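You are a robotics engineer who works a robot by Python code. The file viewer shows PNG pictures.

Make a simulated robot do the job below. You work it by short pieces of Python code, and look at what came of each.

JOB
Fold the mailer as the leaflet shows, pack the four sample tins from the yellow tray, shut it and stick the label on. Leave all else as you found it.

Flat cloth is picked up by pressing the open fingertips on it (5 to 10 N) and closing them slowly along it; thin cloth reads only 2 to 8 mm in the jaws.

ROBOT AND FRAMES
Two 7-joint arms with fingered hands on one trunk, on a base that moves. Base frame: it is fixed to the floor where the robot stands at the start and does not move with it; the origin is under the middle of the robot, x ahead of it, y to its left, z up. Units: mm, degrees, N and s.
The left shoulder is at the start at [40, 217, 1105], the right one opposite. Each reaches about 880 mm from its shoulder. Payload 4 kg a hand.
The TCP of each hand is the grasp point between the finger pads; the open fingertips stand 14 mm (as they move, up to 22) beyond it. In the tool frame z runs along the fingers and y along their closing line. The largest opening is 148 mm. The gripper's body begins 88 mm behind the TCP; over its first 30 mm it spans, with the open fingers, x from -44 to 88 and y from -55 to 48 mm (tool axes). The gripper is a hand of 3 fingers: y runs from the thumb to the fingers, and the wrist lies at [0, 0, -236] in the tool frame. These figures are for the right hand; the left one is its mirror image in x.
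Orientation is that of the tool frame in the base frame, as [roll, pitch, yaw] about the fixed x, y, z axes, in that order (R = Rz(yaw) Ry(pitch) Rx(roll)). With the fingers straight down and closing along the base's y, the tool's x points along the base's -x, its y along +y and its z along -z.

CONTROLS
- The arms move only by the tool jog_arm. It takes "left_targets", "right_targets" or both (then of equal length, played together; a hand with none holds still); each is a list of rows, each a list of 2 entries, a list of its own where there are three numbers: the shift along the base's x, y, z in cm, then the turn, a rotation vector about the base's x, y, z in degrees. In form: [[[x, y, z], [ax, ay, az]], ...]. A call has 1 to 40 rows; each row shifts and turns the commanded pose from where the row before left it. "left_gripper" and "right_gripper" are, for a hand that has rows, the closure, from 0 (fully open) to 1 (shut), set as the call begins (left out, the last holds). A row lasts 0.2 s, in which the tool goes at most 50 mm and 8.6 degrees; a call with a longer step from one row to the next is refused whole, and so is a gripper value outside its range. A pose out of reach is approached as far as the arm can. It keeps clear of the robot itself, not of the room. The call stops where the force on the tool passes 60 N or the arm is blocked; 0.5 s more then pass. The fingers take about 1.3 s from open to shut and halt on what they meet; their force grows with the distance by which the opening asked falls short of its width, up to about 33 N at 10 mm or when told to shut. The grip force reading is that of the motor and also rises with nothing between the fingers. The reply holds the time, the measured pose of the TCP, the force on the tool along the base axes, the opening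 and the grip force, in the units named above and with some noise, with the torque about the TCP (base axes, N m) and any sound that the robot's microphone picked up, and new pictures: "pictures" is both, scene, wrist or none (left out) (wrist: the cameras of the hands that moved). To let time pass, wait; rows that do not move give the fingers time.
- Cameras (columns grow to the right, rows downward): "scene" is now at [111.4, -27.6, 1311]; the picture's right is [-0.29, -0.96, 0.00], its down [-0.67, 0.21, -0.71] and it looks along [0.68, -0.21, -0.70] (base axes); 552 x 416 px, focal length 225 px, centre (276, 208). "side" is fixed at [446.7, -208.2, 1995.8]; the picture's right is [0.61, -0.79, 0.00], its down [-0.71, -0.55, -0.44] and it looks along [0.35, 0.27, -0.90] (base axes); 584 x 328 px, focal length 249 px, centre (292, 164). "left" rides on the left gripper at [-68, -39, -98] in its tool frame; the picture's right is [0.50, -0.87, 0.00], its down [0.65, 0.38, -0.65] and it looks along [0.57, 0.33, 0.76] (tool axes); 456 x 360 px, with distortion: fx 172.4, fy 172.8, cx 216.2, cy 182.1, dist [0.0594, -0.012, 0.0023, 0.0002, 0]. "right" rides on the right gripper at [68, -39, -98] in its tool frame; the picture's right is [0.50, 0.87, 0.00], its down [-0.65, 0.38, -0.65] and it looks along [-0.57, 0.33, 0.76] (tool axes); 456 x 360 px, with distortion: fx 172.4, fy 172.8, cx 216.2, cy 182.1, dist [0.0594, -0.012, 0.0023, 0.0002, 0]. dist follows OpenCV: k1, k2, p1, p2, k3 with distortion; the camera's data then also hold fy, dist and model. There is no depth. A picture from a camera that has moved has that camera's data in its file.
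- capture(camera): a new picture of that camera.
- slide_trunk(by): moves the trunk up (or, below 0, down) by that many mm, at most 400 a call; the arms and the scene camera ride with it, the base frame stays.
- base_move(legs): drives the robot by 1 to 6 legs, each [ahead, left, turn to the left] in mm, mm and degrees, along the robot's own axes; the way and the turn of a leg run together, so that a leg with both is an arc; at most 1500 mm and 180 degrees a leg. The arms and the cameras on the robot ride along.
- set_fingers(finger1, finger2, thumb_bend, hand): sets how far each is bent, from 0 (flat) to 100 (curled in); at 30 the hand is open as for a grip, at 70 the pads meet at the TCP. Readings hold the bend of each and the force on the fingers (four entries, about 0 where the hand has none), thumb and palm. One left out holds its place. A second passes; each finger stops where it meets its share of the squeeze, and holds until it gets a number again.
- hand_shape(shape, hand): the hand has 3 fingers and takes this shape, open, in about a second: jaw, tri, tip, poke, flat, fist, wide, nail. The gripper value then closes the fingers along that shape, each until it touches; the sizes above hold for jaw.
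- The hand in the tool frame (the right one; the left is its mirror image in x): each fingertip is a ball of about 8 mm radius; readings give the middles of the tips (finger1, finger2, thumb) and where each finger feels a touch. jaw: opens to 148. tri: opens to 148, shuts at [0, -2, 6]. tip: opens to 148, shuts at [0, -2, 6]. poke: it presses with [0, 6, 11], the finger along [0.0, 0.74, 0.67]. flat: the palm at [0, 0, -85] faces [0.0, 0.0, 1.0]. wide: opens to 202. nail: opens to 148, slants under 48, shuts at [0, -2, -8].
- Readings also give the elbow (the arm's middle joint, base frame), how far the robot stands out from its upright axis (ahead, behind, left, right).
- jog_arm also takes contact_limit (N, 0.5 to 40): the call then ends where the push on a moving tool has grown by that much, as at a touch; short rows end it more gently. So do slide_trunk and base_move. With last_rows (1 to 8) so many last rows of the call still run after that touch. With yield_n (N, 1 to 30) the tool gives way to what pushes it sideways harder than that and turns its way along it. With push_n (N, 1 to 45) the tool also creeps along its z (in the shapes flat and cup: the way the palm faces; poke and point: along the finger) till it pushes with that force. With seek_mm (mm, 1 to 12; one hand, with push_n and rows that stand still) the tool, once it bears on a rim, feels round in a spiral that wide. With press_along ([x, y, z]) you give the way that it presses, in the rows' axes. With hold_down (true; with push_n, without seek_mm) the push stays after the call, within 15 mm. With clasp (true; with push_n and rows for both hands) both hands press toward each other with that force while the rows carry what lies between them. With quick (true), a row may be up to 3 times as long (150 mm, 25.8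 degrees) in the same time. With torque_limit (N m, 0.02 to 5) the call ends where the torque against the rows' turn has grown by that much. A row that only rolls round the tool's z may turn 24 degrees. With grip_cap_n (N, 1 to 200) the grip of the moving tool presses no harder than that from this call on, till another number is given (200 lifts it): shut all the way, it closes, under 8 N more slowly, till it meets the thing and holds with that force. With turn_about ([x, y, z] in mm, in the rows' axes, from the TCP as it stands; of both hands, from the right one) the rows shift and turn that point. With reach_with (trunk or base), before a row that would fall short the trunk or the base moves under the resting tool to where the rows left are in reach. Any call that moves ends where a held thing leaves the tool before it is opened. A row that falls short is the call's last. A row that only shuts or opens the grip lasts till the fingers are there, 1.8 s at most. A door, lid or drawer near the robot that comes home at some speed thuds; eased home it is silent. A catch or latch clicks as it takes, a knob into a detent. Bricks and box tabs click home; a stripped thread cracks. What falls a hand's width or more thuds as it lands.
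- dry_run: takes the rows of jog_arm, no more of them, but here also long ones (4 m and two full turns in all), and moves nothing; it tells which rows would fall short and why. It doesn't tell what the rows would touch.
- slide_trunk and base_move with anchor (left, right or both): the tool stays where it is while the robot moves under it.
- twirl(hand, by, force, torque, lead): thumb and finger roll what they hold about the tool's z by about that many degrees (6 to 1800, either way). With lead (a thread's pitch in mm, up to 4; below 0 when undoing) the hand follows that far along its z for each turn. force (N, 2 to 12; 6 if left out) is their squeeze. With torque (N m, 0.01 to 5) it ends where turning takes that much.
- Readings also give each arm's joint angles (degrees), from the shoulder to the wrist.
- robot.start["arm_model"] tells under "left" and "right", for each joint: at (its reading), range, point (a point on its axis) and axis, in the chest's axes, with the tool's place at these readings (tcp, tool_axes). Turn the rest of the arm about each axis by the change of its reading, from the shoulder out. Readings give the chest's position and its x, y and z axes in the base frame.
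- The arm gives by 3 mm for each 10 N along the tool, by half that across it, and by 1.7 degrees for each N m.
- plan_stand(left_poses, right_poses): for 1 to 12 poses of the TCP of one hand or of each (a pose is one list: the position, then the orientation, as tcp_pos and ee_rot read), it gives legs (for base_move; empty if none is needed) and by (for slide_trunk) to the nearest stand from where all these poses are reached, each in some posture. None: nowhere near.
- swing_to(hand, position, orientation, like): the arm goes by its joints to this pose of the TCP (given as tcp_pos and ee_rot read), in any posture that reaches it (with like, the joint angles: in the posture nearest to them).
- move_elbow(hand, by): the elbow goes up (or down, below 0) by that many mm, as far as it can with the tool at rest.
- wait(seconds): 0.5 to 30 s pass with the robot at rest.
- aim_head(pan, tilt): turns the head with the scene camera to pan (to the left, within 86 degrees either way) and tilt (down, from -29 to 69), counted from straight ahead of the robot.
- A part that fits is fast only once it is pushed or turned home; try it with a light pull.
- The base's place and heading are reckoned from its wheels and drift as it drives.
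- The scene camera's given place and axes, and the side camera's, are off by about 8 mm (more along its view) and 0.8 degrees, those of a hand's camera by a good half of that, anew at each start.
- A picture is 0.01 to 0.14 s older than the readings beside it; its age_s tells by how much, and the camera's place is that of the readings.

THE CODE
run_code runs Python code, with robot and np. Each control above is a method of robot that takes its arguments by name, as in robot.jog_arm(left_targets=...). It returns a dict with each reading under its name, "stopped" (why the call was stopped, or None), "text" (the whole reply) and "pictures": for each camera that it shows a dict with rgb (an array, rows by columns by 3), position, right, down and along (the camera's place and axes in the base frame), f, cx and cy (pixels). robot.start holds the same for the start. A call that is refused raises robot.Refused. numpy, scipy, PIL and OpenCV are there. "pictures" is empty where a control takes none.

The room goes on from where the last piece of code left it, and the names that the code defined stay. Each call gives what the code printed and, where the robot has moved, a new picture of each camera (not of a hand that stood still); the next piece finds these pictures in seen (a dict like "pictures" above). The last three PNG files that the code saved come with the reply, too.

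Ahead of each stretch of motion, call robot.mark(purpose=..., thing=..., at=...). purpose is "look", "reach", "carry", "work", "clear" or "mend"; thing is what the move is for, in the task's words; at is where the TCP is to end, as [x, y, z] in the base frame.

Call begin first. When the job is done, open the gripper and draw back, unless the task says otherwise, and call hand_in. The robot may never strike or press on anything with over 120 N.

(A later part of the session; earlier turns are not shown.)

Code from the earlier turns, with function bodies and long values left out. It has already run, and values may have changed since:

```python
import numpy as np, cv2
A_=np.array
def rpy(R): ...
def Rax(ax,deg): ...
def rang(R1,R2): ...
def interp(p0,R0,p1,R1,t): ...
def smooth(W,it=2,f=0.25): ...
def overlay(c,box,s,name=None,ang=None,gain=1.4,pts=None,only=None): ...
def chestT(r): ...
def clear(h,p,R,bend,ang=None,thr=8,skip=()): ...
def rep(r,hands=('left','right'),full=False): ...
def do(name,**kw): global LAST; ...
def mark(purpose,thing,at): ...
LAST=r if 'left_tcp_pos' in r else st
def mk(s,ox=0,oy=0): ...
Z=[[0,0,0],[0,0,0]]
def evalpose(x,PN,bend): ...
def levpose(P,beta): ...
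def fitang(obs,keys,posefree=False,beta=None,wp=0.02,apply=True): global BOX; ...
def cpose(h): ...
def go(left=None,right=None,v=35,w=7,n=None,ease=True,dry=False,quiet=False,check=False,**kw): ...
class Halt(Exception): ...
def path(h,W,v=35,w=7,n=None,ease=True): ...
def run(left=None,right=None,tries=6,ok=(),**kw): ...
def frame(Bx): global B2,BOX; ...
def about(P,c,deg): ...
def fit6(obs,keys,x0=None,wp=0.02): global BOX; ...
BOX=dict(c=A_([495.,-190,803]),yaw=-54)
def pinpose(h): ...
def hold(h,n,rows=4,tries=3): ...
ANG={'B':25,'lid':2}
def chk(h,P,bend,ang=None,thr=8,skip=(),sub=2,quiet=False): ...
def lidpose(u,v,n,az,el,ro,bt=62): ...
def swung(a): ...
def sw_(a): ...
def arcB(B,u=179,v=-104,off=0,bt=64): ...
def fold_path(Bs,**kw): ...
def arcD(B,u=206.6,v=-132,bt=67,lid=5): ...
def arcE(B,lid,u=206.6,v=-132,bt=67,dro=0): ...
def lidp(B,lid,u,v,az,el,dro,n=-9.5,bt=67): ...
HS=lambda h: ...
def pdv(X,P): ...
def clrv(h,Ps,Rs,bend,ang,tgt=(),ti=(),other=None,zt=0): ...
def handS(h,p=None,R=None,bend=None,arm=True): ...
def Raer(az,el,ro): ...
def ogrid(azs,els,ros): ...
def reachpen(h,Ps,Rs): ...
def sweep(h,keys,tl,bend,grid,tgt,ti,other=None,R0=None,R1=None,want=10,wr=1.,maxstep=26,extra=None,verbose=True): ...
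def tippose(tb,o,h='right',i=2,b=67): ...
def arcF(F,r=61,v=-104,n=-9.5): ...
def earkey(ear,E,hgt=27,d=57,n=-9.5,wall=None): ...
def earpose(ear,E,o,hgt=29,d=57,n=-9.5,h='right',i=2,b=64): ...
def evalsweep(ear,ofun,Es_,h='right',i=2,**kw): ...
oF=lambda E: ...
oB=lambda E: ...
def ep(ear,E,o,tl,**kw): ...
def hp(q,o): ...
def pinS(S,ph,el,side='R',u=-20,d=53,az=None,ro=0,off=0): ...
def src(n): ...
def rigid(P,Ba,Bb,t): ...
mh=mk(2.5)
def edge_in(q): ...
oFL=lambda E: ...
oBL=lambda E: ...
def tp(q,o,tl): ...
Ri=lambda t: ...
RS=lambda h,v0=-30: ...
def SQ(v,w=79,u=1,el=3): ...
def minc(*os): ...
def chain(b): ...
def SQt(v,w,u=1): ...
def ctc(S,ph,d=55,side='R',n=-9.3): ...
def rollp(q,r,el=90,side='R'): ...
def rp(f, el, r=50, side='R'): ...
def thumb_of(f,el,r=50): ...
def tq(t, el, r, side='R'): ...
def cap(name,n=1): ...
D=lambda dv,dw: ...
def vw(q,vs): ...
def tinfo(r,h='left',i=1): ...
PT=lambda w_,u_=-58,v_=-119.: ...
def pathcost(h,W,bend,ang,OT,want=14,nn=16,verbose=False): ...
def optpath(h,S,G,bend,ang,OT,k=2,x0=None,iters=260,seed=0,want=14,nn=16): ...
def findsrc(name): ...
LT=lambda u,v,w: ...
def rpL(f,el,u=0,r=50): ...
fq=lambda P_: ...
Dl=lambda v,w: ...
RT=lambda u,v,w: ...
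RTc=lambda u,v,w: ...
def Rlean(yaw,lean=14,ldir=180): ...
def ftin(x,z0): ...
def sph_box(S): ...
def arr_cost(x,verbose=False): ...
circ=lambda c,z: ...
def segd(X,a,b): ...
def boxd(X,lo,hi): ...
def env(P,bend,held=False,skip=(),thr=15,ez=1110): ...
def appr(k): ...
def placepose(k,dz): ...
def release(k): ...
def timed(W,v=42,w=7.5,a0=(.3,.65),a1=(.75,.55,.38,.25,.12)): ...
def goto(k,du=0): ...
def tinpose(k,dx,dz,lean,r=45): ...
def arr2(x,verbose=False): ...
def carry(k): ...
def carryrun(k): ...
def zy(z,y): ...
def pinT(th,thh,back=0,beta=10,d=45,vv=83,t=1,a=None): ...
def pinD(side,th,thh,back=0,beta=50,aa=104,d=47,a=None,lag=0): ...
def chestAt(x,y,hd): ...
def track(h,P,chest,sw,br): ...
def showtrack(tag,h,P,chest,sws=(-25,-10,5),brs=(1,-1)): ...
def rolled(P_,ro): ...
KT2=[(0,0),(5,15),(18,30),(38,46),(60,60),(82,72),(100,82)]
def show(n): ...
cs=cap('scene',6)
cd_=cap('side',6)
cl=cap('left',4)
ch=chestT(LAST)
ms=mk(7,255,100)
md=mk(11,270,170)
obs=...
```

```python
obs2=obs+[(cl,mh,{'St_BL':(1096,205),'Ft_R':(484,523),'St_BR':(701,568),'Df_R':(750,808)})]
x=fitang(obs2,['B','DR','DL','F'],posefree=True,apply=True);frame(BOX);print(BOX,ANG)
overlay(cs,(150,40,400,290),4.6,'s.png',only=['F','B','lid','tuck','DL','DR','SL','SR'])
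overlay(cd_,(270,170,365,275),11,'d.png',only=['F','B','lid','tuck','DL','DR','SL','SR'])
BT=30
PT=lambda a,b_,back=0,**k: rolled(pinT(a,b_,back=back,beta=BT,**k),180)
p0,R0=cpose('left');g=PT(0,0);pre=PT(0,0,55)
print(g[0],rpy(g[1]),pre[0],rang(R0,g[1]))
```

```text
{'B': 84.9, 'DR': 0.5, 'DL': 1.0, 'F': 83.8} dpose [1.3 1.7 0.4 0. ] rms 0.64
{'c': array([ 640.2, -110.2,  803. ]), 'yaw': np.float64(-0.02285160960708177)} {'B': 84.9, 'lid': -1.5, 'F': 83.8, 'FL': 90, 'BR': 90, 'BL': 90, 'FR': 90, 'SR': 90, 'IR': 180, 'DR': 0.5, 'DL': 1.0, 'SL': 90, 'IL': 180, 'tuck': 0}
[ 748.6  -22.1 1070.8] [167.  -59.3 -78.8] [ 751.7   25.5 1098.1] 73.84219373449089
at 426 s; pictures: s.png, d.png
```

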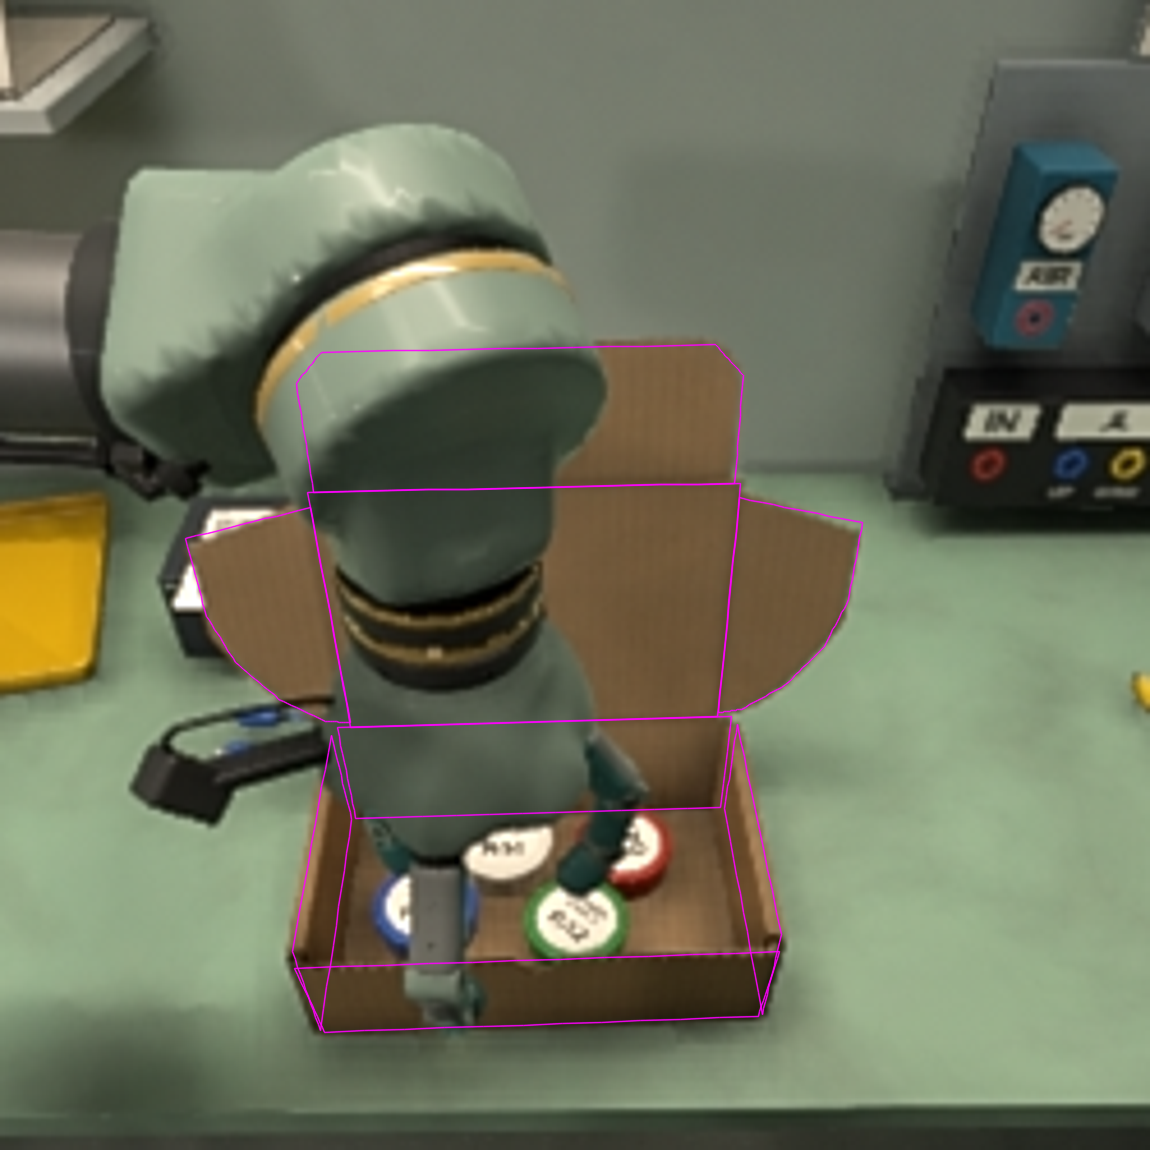

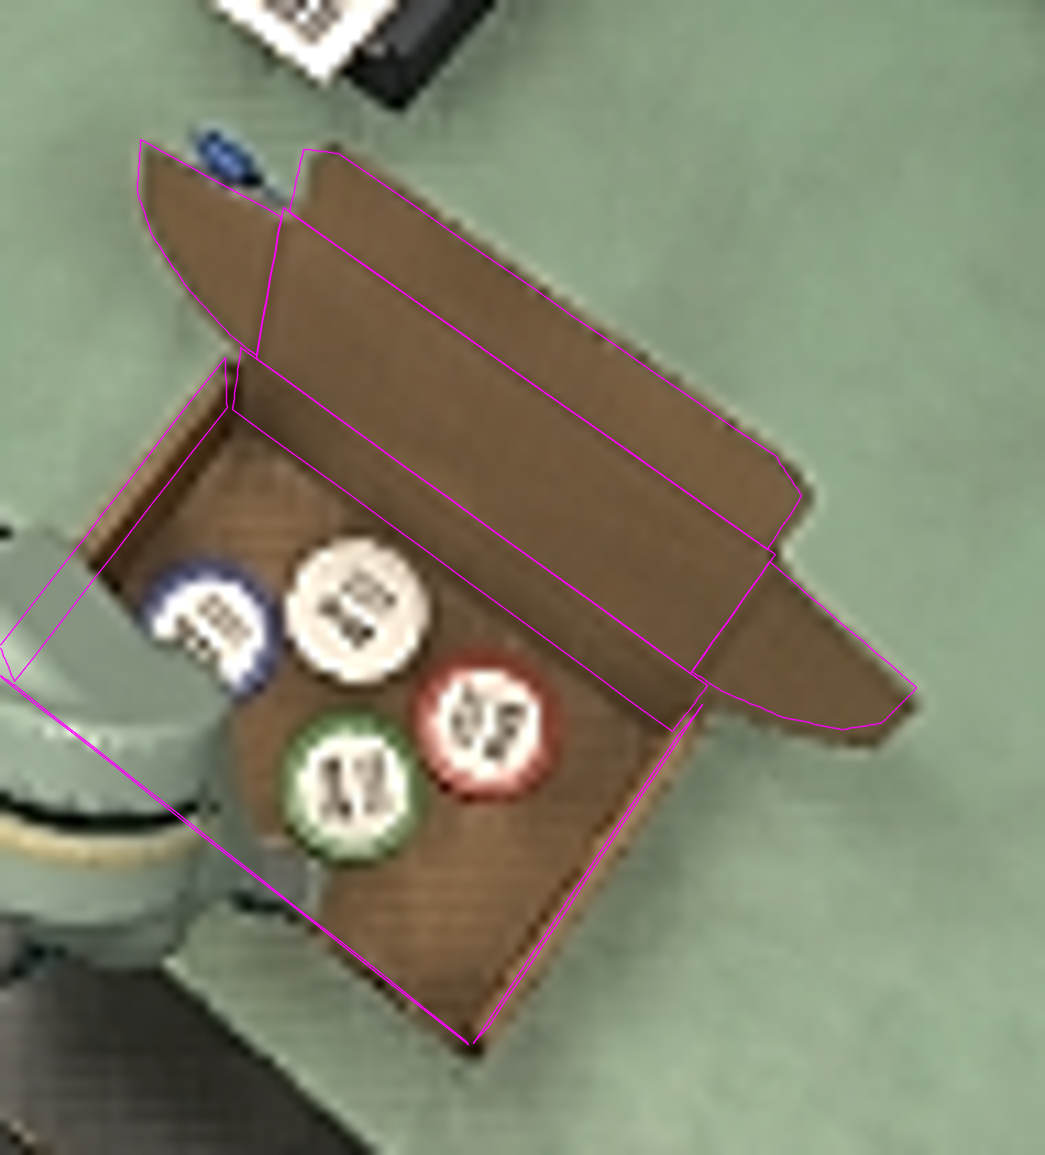

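```python
p0,R0=cpose('left');g=PT(0,0);pre=PT(0,0,48)
W=[(p0,R0),(A_([600,-30,1040.]),interp(p0,R0,*pre,.4)[1]),(A_([735,55,1115.]),interp(p0,R0,*pre,.95)[1]),pre]
P=timed(smooth(W,2),40,7.5)
o=chk('left',[(p0,R0)]+P,[52]*3,thr=15);showtrack('go','left',[(p0,R0)]+P,chestT(LAST),brs=(1,))
print(len(P),chk('left',[pre,g],[54]*3,thr=12))
if minc(o)>6:
    mark('reach','mailer tuck flap',g[0])
    r=run(left=P,check=True,left_gripper=0.6)
    cs=cap('scene',4);cl=cap('left',4)
    overlay(cs,(150,40,400,290),4.6,'s.png',only=['F','B','lid','tuck','DL','DR','SL','SR'])
    overlay(cl,(0,0,456,360),2.5,'l.png',only=['F','B','lid','tuck','DL','DR'],pts=[g[0]+g[1]@A_([0,-3,6])])
```

```text
chk left 16 {}
go +  | m  -1 j6 q5 -165> -82 q6  165> 105 q7   77>   2 | m  25 j4 q5 -132> -65 q6  131>  97 q7  104>   0 | m  25 j4 q5 -114> -49 q6  110>  92 q7  114>  -5
  chk left 2 {'tuck:tip0': (6.8, 1.0), 'tuck:f0.2': (7.0, 1.0), 'tuck:tip1': (7.0, 1.0), 'tuck:f1.2': (8.1, 1.0), 'lid:tip0': (11.8, 1.0)}
15 {'tuck:tip0': (6.8, 1.0), 'tuck:f0.2': (7.0, 1.0), 'tuck:tip1': (7.0, 1.0), 'tuck:f1.2': (8.1, 1.0), 'lid:tip0': (11.8, 1.0)}
t 429.0 stopped: None
  left p [751.8, 19.9, 1095.0] rot [166.6, -59.3, -78.5] F [-0.5, 1.4, 0.2] T [-0.01, -0.03, 0.05] w 58.7 gf 0.0 bend [54.0, 54.0, 54.0] ff [0.1, 0.1, 0.0, 0.0, 0.1, 0.0]
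    q [89.7, 34.8, -64.3, 59.8, -80.5, 103.8, 2.8] elbow [507.6, 297.1, 1118.7] tips(box) [[88.8, 140.7, 263.9], [94.4, 108.8, 319.2], [149.0, 125.4, 284.2]]
  >> left joints allow a turn about the tool's z of: [170.0, -170.0]
   cmd-meas left [-0.5 -0.4 -0.4] 0.2
at 429 s; pictures: scene, left, side, s.png, l.png
```

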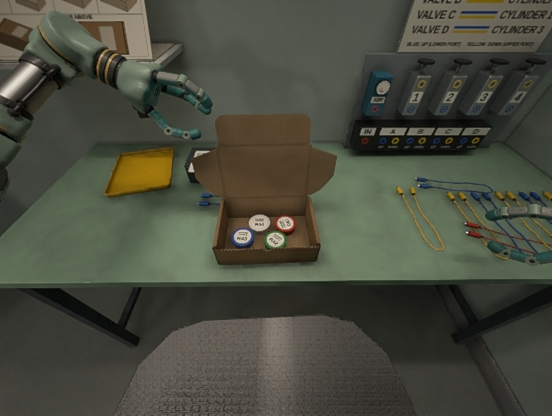

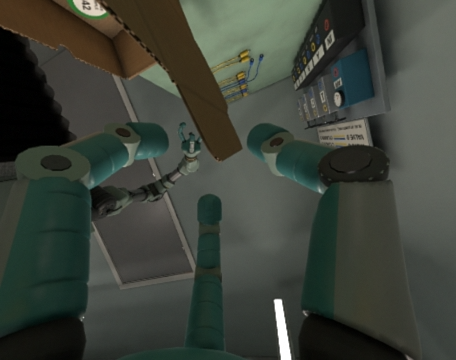

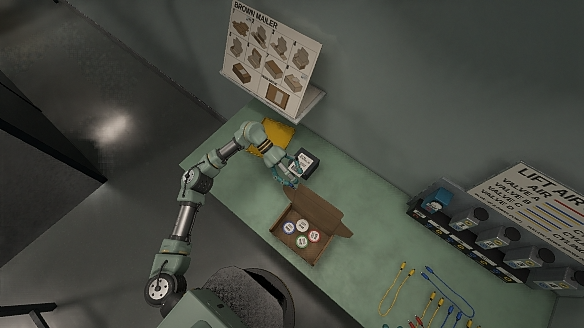

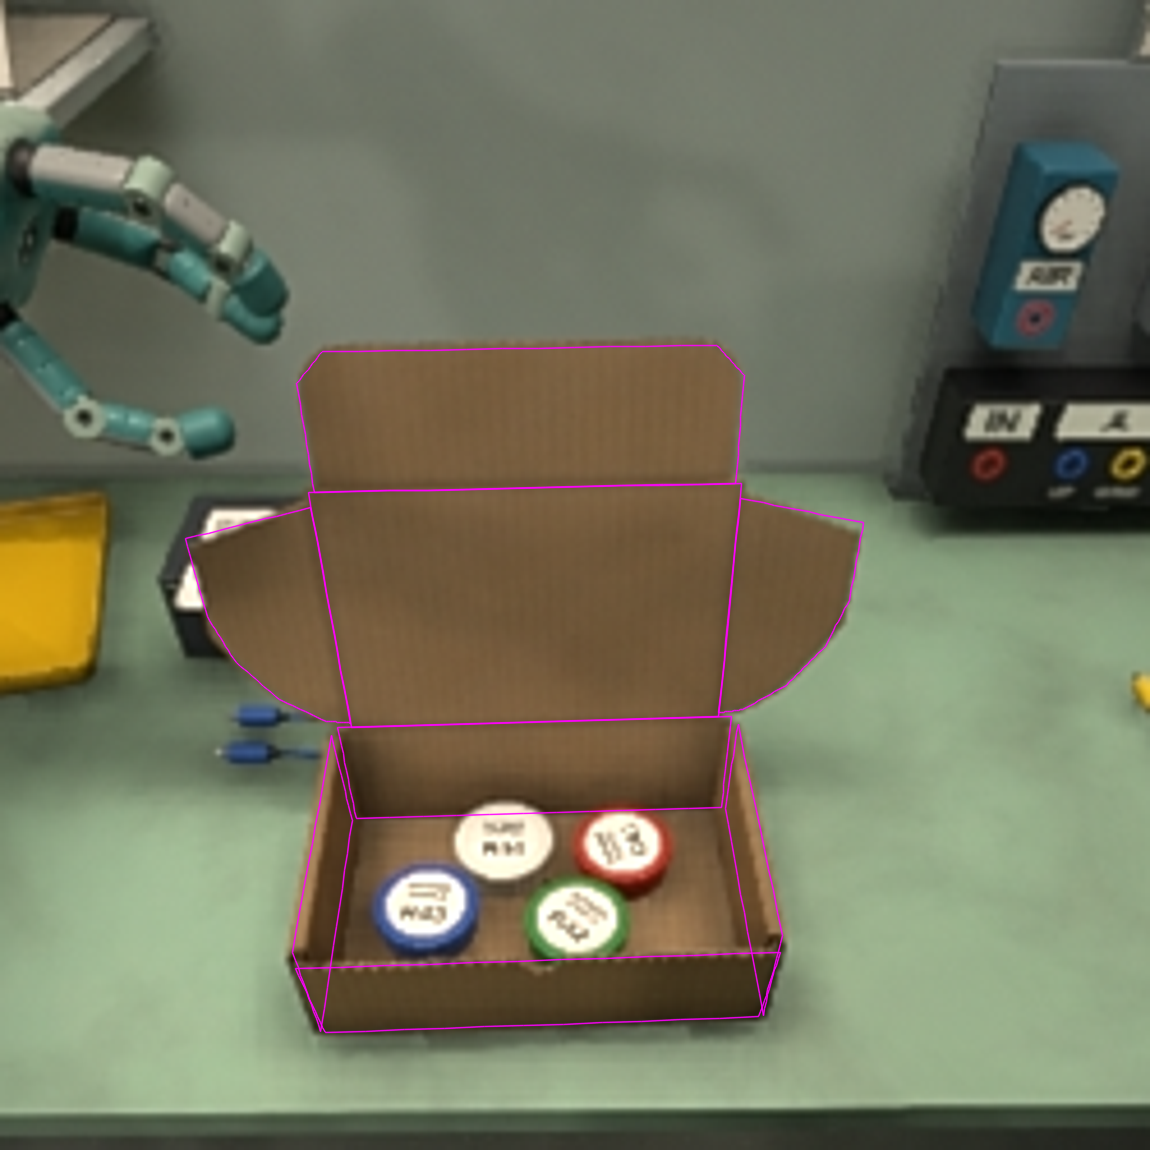

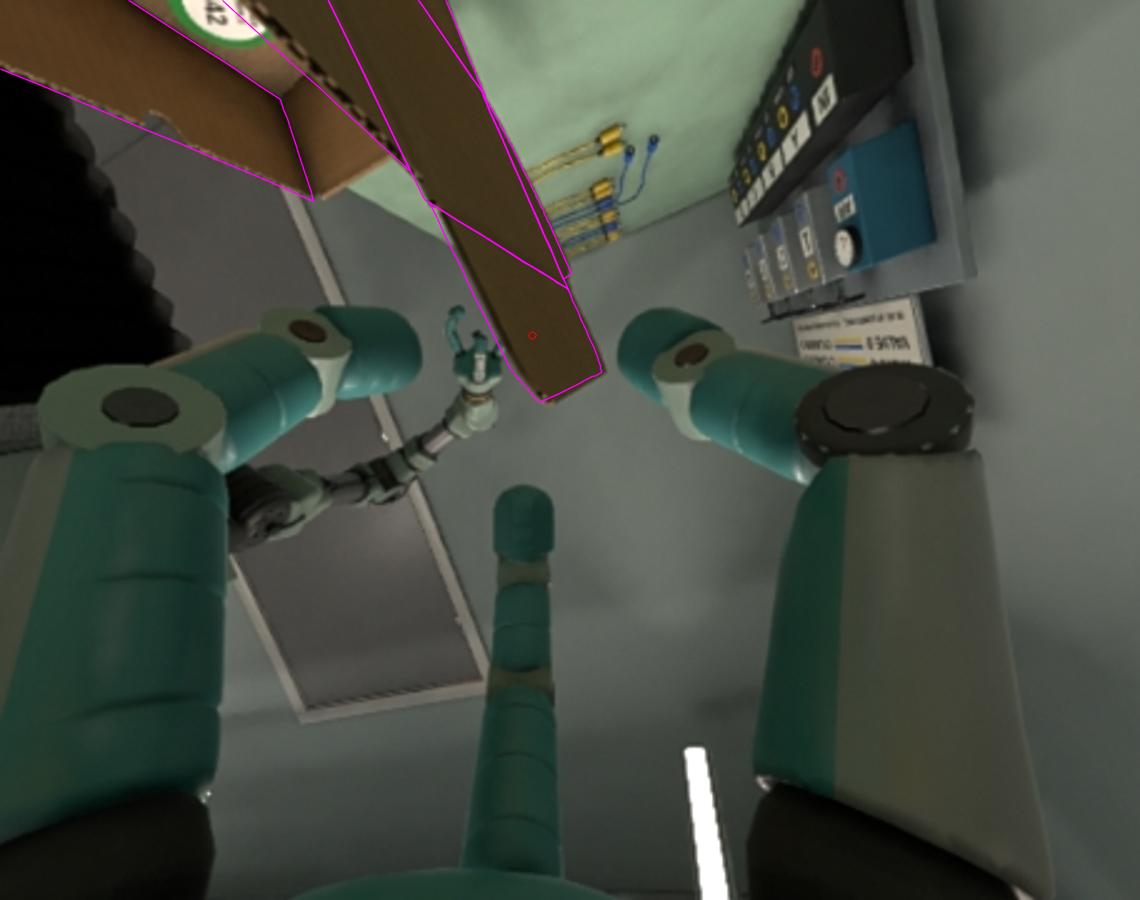

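```python
def rolled(P_,ro):
    p,R=P_
    c=p+R@A_([0,-3,6.]);R2=R@Rax([0,0,1],ro);return c-R2@A_([0,-3,6.]),R2
g=PT(0,0);P=path('left',[g],22,7)
print(chk('left',[cpose('left')]+P,[56]*3,thr=10))
r=run(left=P,check=True,left_gripper=0.68)
r=do('jog_arm',left_targets=[Z]*3,left_gripper=1.0,grip_cap_n=25);rep(r,['left'])
cl=cap('left',3);overlay(cl,(0,0,456,360),2.5,'l.png',only=['F','B','lid','tuck','DL','DR'])
```

```text
chk left 5 {'tuck:tip0': (9.0, 2.5)}
{'tuck:tip0': (9.0, 2.5)}
t 430.2 stopped: None
  left p [741.9, -21.4, 1072.0] rot [166.7, -59.3, -78.5] F [0.3, 0.1, -0.7] T [-0.01, -0.03, -0.01] w 47.1 gf 0.0 bend [57.0, 57.0, 57.0] ff [0.0, 0.1, 0.0, 0.1, 0.0, 0.0]
    q [85.6, 33.7, -62.6, 67.8, -80.2, 95.2, 11.1] elbow [512.2, 291.0, 1094.2] tips(box) [[82.7, 96.9, 244.4], [88.0, 70.2, 291.3], [131.9, 83.1, 262.0]]
  >> left joints allow a turn about the tool's z of: [180.0, -160.0]
   cmd-meas left [ 0.7 -0.7 -0.5] 0.1
t 433.0 stopped: None
  left p [741.6, -22.1, 1071.5] rot [166.7, -59.3, -78.5] F [0.8, -0.1, -0.8] T [-0.01, 0.0, -0.01] w 4.1 gf 25.1 bend [71.0, 71.0, 68.0] ff [0.0, 0.0, 0.0, 0.1, 23.4, 0.0]
    q [85.5, 33.7, -62.5, 67.9, -80.2, 95.2, 11.2] elbow [512.2, 291.0, 1094.2] tips(box) [[96.5, 87.6, 261.6], [97.5, 81.5, 270.4], [110.4, 83.1, 265.5]]
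  >> left_mean force: [-0.02, 0.05, 0.11]
  >> left_touch: [-, -, [0.4, -4.6, 5.2]]
  >> right_mean force: [0.09, 0.1, 0.15]
  >> left joints allow a turn about the tool's z of: [180.0, -160.0]
at 433 s; pictures: scene, left, side, l.png
```

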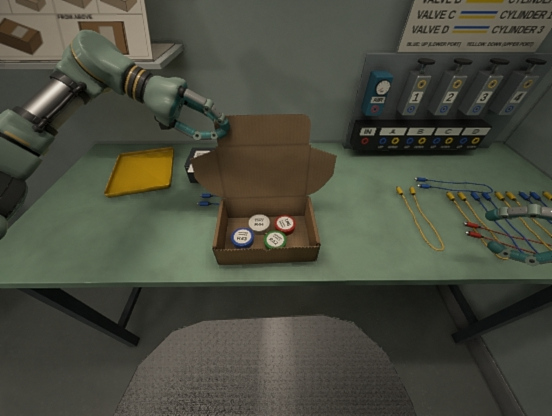

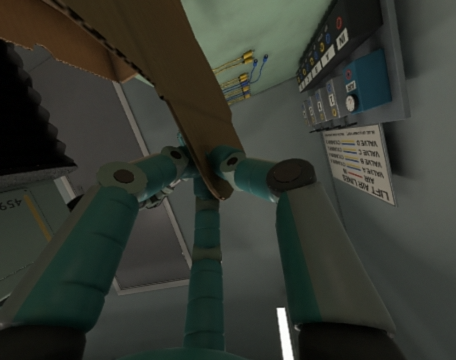

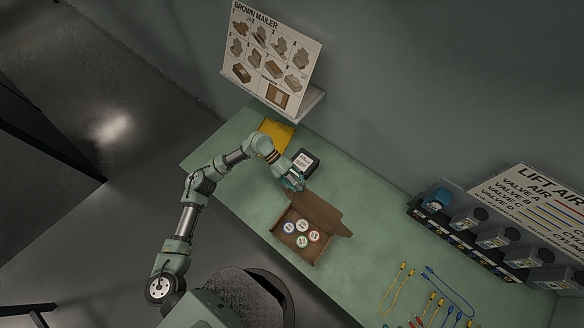

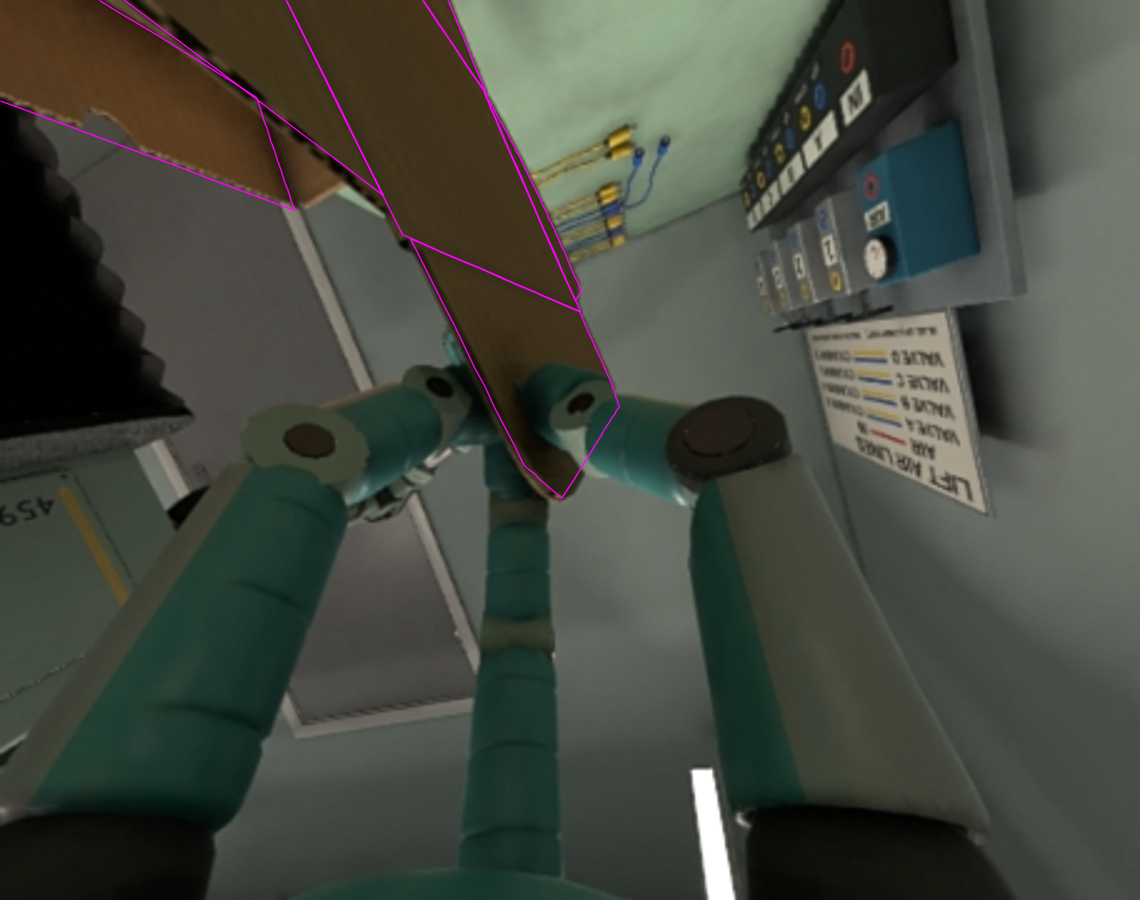

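```python
mark('work','mailer tuck flap',PT(100,82)[0])
W=[cpose('left')]+[PT(a,b_) for a,b_ in KT2[1:4]]
P=timed(smooth(W,1),14,6,a0=(.5,),a1=(.7,.4))
r=run(left=P,check=True)
cs=cap('scene',3);cl=cap('left',3);cd_=cap('side',3)
A2={**ANG,'tuck':38}
overlay(cs,(150,40,400,290),4.6,'s.png',ang=A2,only=['F','B','lid','tuck','DL','DR','SL','SR'])
overlay(cl,(0,0,456,360),2.5,'l.png',ang=A2,only=['F','B','lid','tuck','DL','DR'])
```

```text
t 435.4 stopped: None
  left p [710.1, -22.4, 1066.9] rot [-121.3, -41.9, -138.1] F [-1.1, 1.2, 6.3] T [-0.02, 0.07, -0.15] w 3.4 gf 24.7 bend [72.0, 71.0, 68.0] ff [0.1, 0.0, 0.0, 0.1, 26.0, 0.0]
    q [72.0, 46.9, -52.7, 103.6, -90.8, 60.7, 7.9] elbow [451.4, 362.7, 1042.6] tips(box) [[67.2, 86.0, 258.6], [67.0, 79.4, 265.8], [79.9, 82.5, 267.9]]
  >> left_touch: [-, -, [2.2, -7.2, 5.7]]
  >> left joints allow a turn about the tool's z of: [180.0, -160.0]
   cmd-meas left [ 2.2  0.3 -4.7] 0.4
at 435 s; pictures: scene, left, side, s.png, l.png
```

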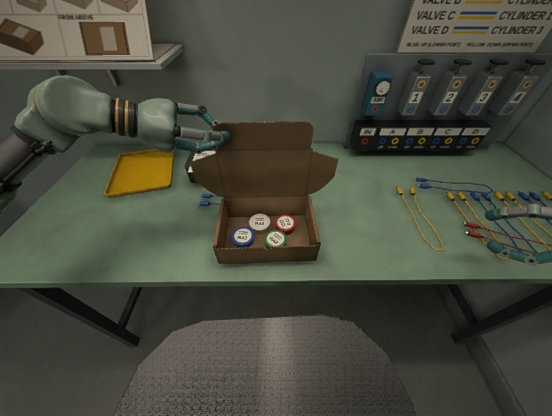

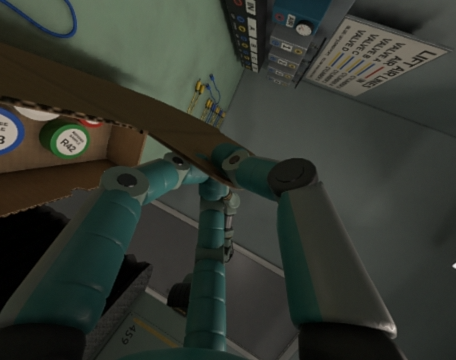

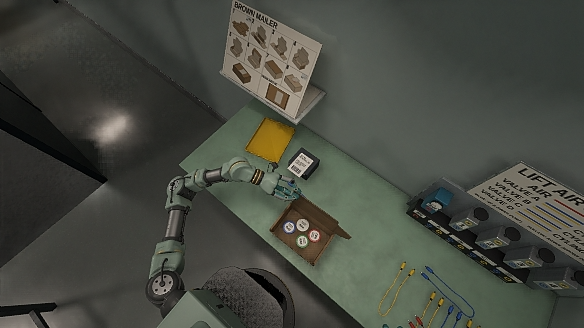

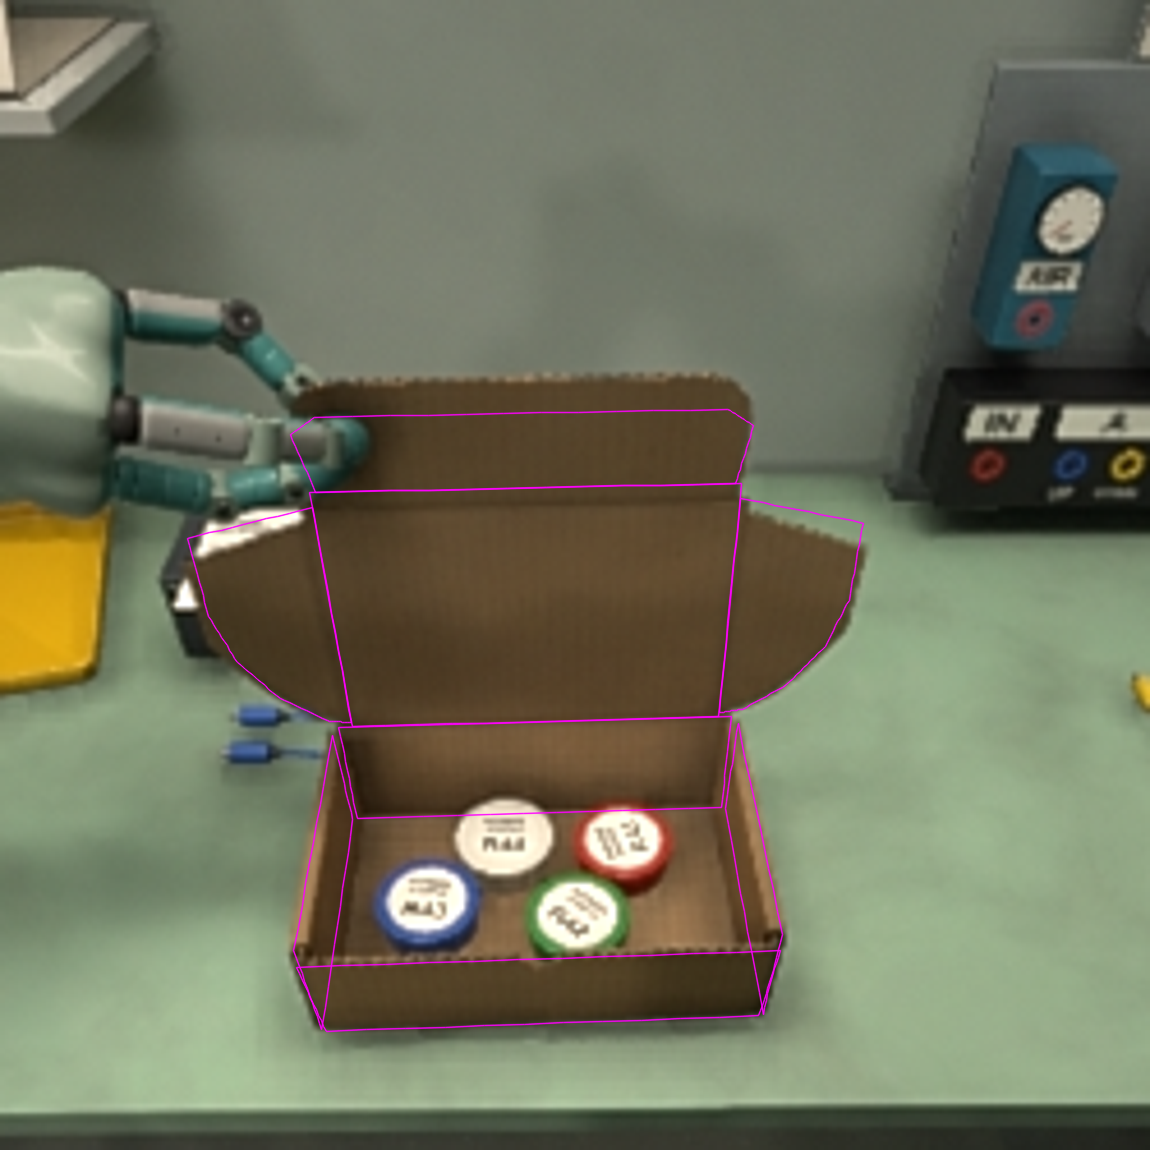

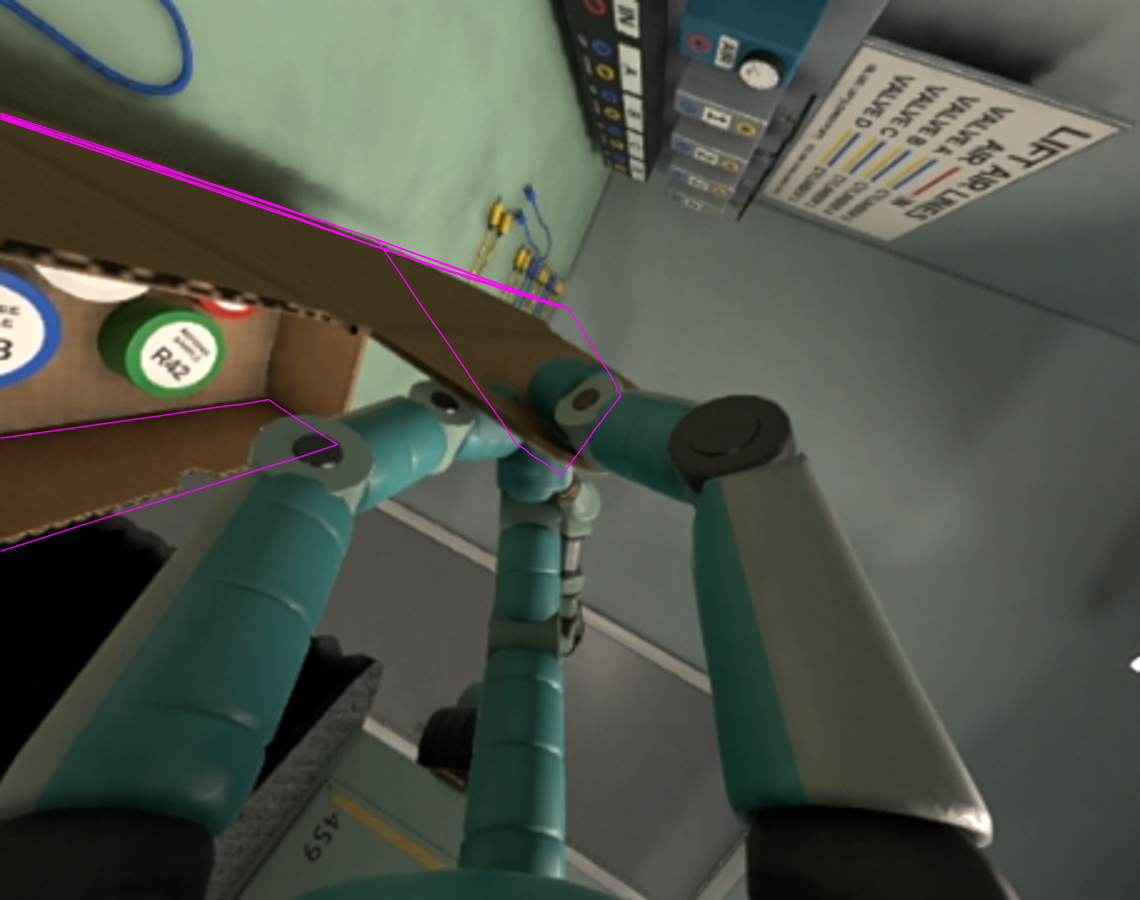

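```python
ms=mk(4.6,150,40)
obs=[(cs,ms,{'Df_R':(868,548),'Df_L':(185,563),'Lf_R':(745,497),'T_R':(722,377),'Ft_R':(780,945),'Ft_L':(294,962),'C_FR':(765,1016),'C_FL':(317,1030)}),
     (cl,mh,{'Lf_R':(550,320),'Df_L':(2,245)} if 0 else {'Lf_R':(550,320)})]
x=fitang(obs,['lid','tuck','F'],posefree=True,apply=False)
A2={**ANG,'lid':x[0],'tuck':x[1]}
overlay(cs,(180,100,350,270),6.5,'s.png',ang=A2,only=['F','B','lid','tuck','DL','DR','SL','SR'])
overlay(cl,(0,0,456,360),2.5,'l.png',ang=A2,only=['F','B','lid','tuck','DL','DR'])
```

```text
{'lid': 4.7, 'tuck': 9.4, 'F': 85.7} dpose [0.6 0.5 0.  0. ] rms 1.62
at 435 s; pictures: s.png, l.png
```

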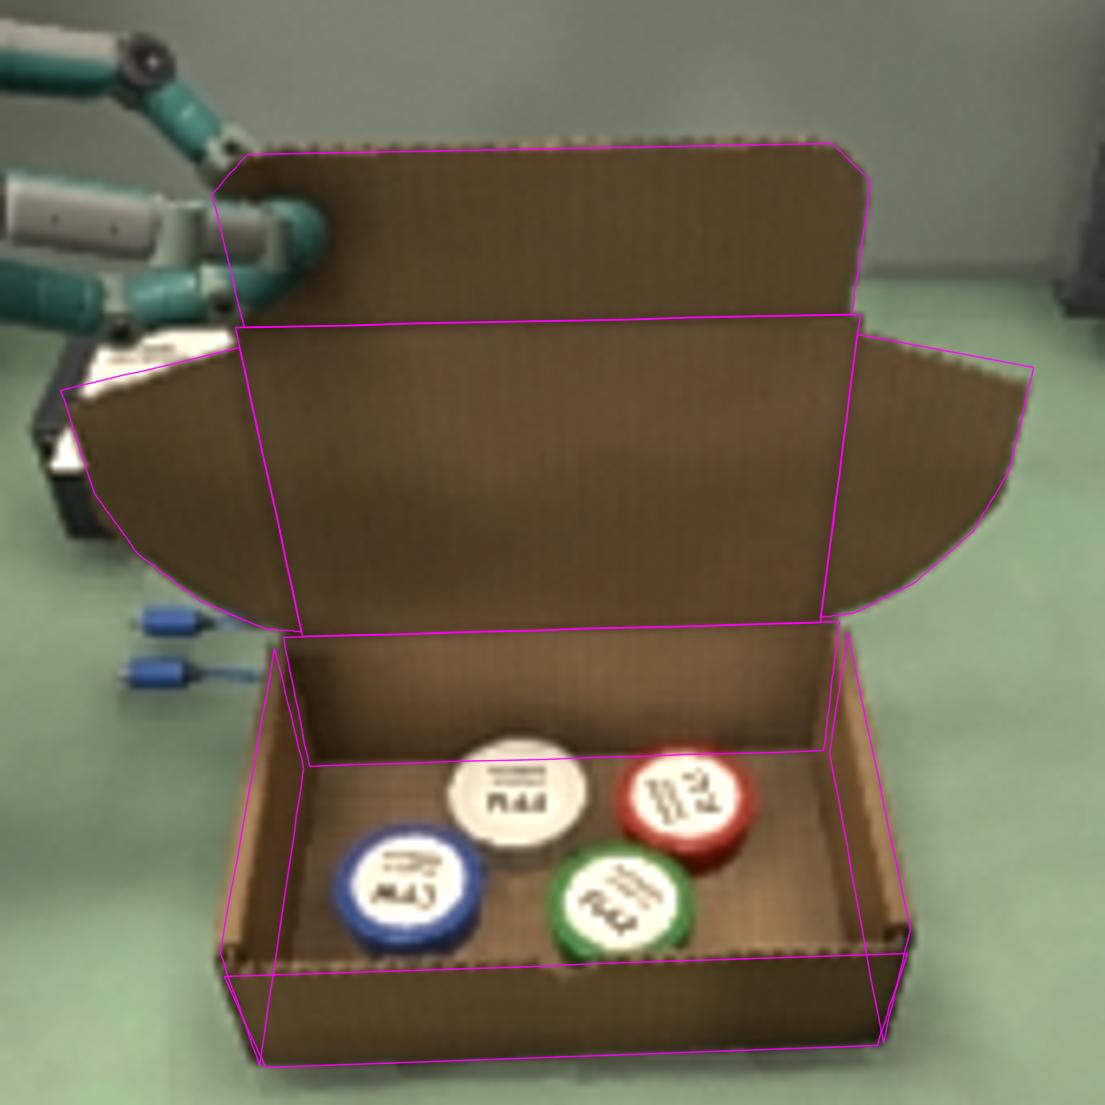

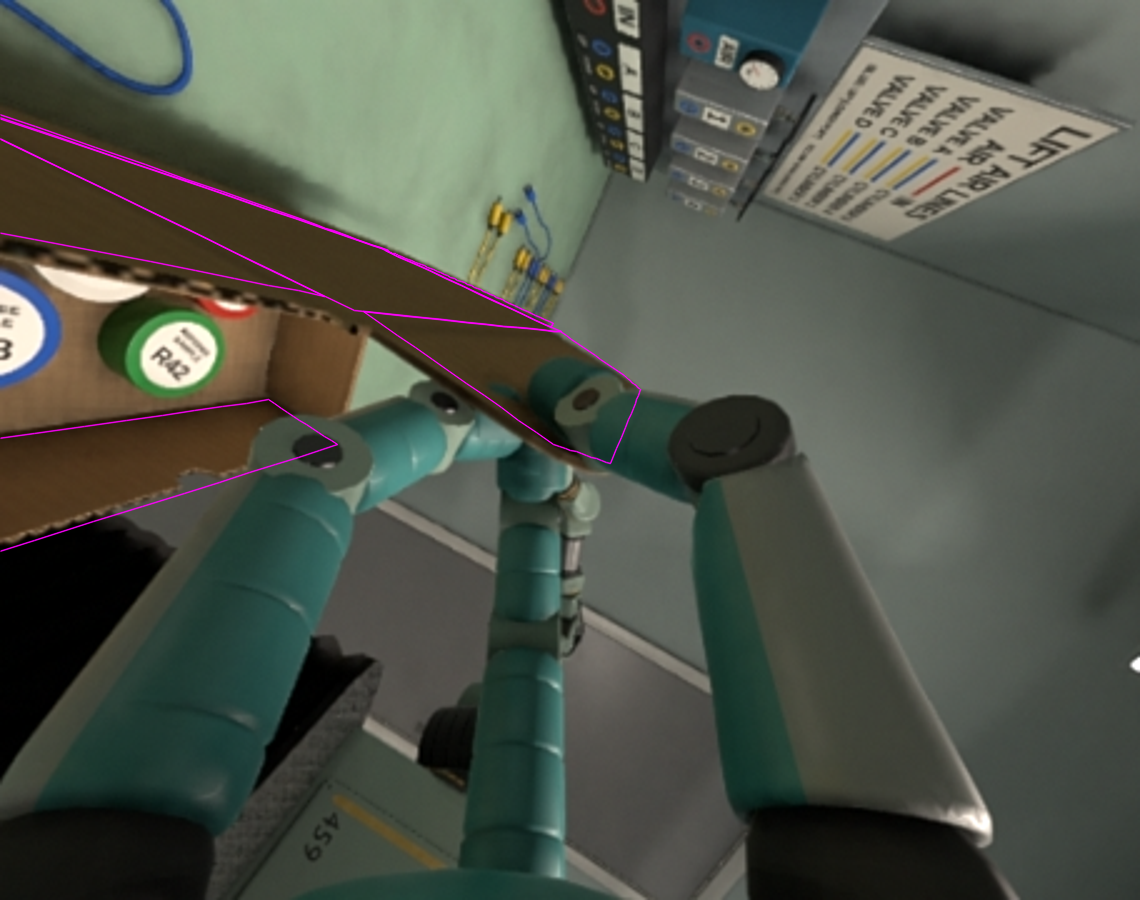

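```python
W=[cpose('left'),PT(52,51),PT(68,60)]
P=timed(smooth(W,1),6,5,a0=(.5,),a1=(.7,.4));print(len(P))
r=run(left=P,check=True)
cs=cap('scene',3);cl=cap('left',3)
A2={**ANG,'tuck':60}
overlay(cs,(180,100,350,270),6.5,'s.png',ang=A2,only=['F','B','lid','tuck','DL','DR','SL','SR'])
overlay(cl,(0,0,456,360),2.5,'l.png',ang=A2,only=['F','B','lid','tuck','DL','DR'])
```

```text
6
t 437.0 stopped: None
  left p [693.0, -20.7, 1056.4] rot [-109.3, -30.2, -145.4] F [-2.3, 2.3, 20.5] T [-0.01, -0.06, -0.32] w 3.5 gf 24.9 bend [75.0, 71.0, 68.0] ff [0.7, 39.9, 0.1, 0.1, 27.1, 0.1]
    q [64.4, 50.5, -50.2, 112.8, -95.6, 48.3, 4.6] elbow [426.4, 376.7, 1016.3] tips(box) [[49.6, 88.6, 255.1], [50.1, 80.1, 261.3], [63.5, 83.3, 263.3]]
  >> left_touch: [[-17.6, 3.1, -7.5], [8.7, -7.4, 8.0], [2.3, -10.3, 5.2]]
  >> left joints allow a turn about the tool's z of: [170.0, -170.0]
   cmd-meas left [  3.2  -1.4 -12.2] 1.4
at 437 s; pictures: scene, left, side, s.png, l.png
```

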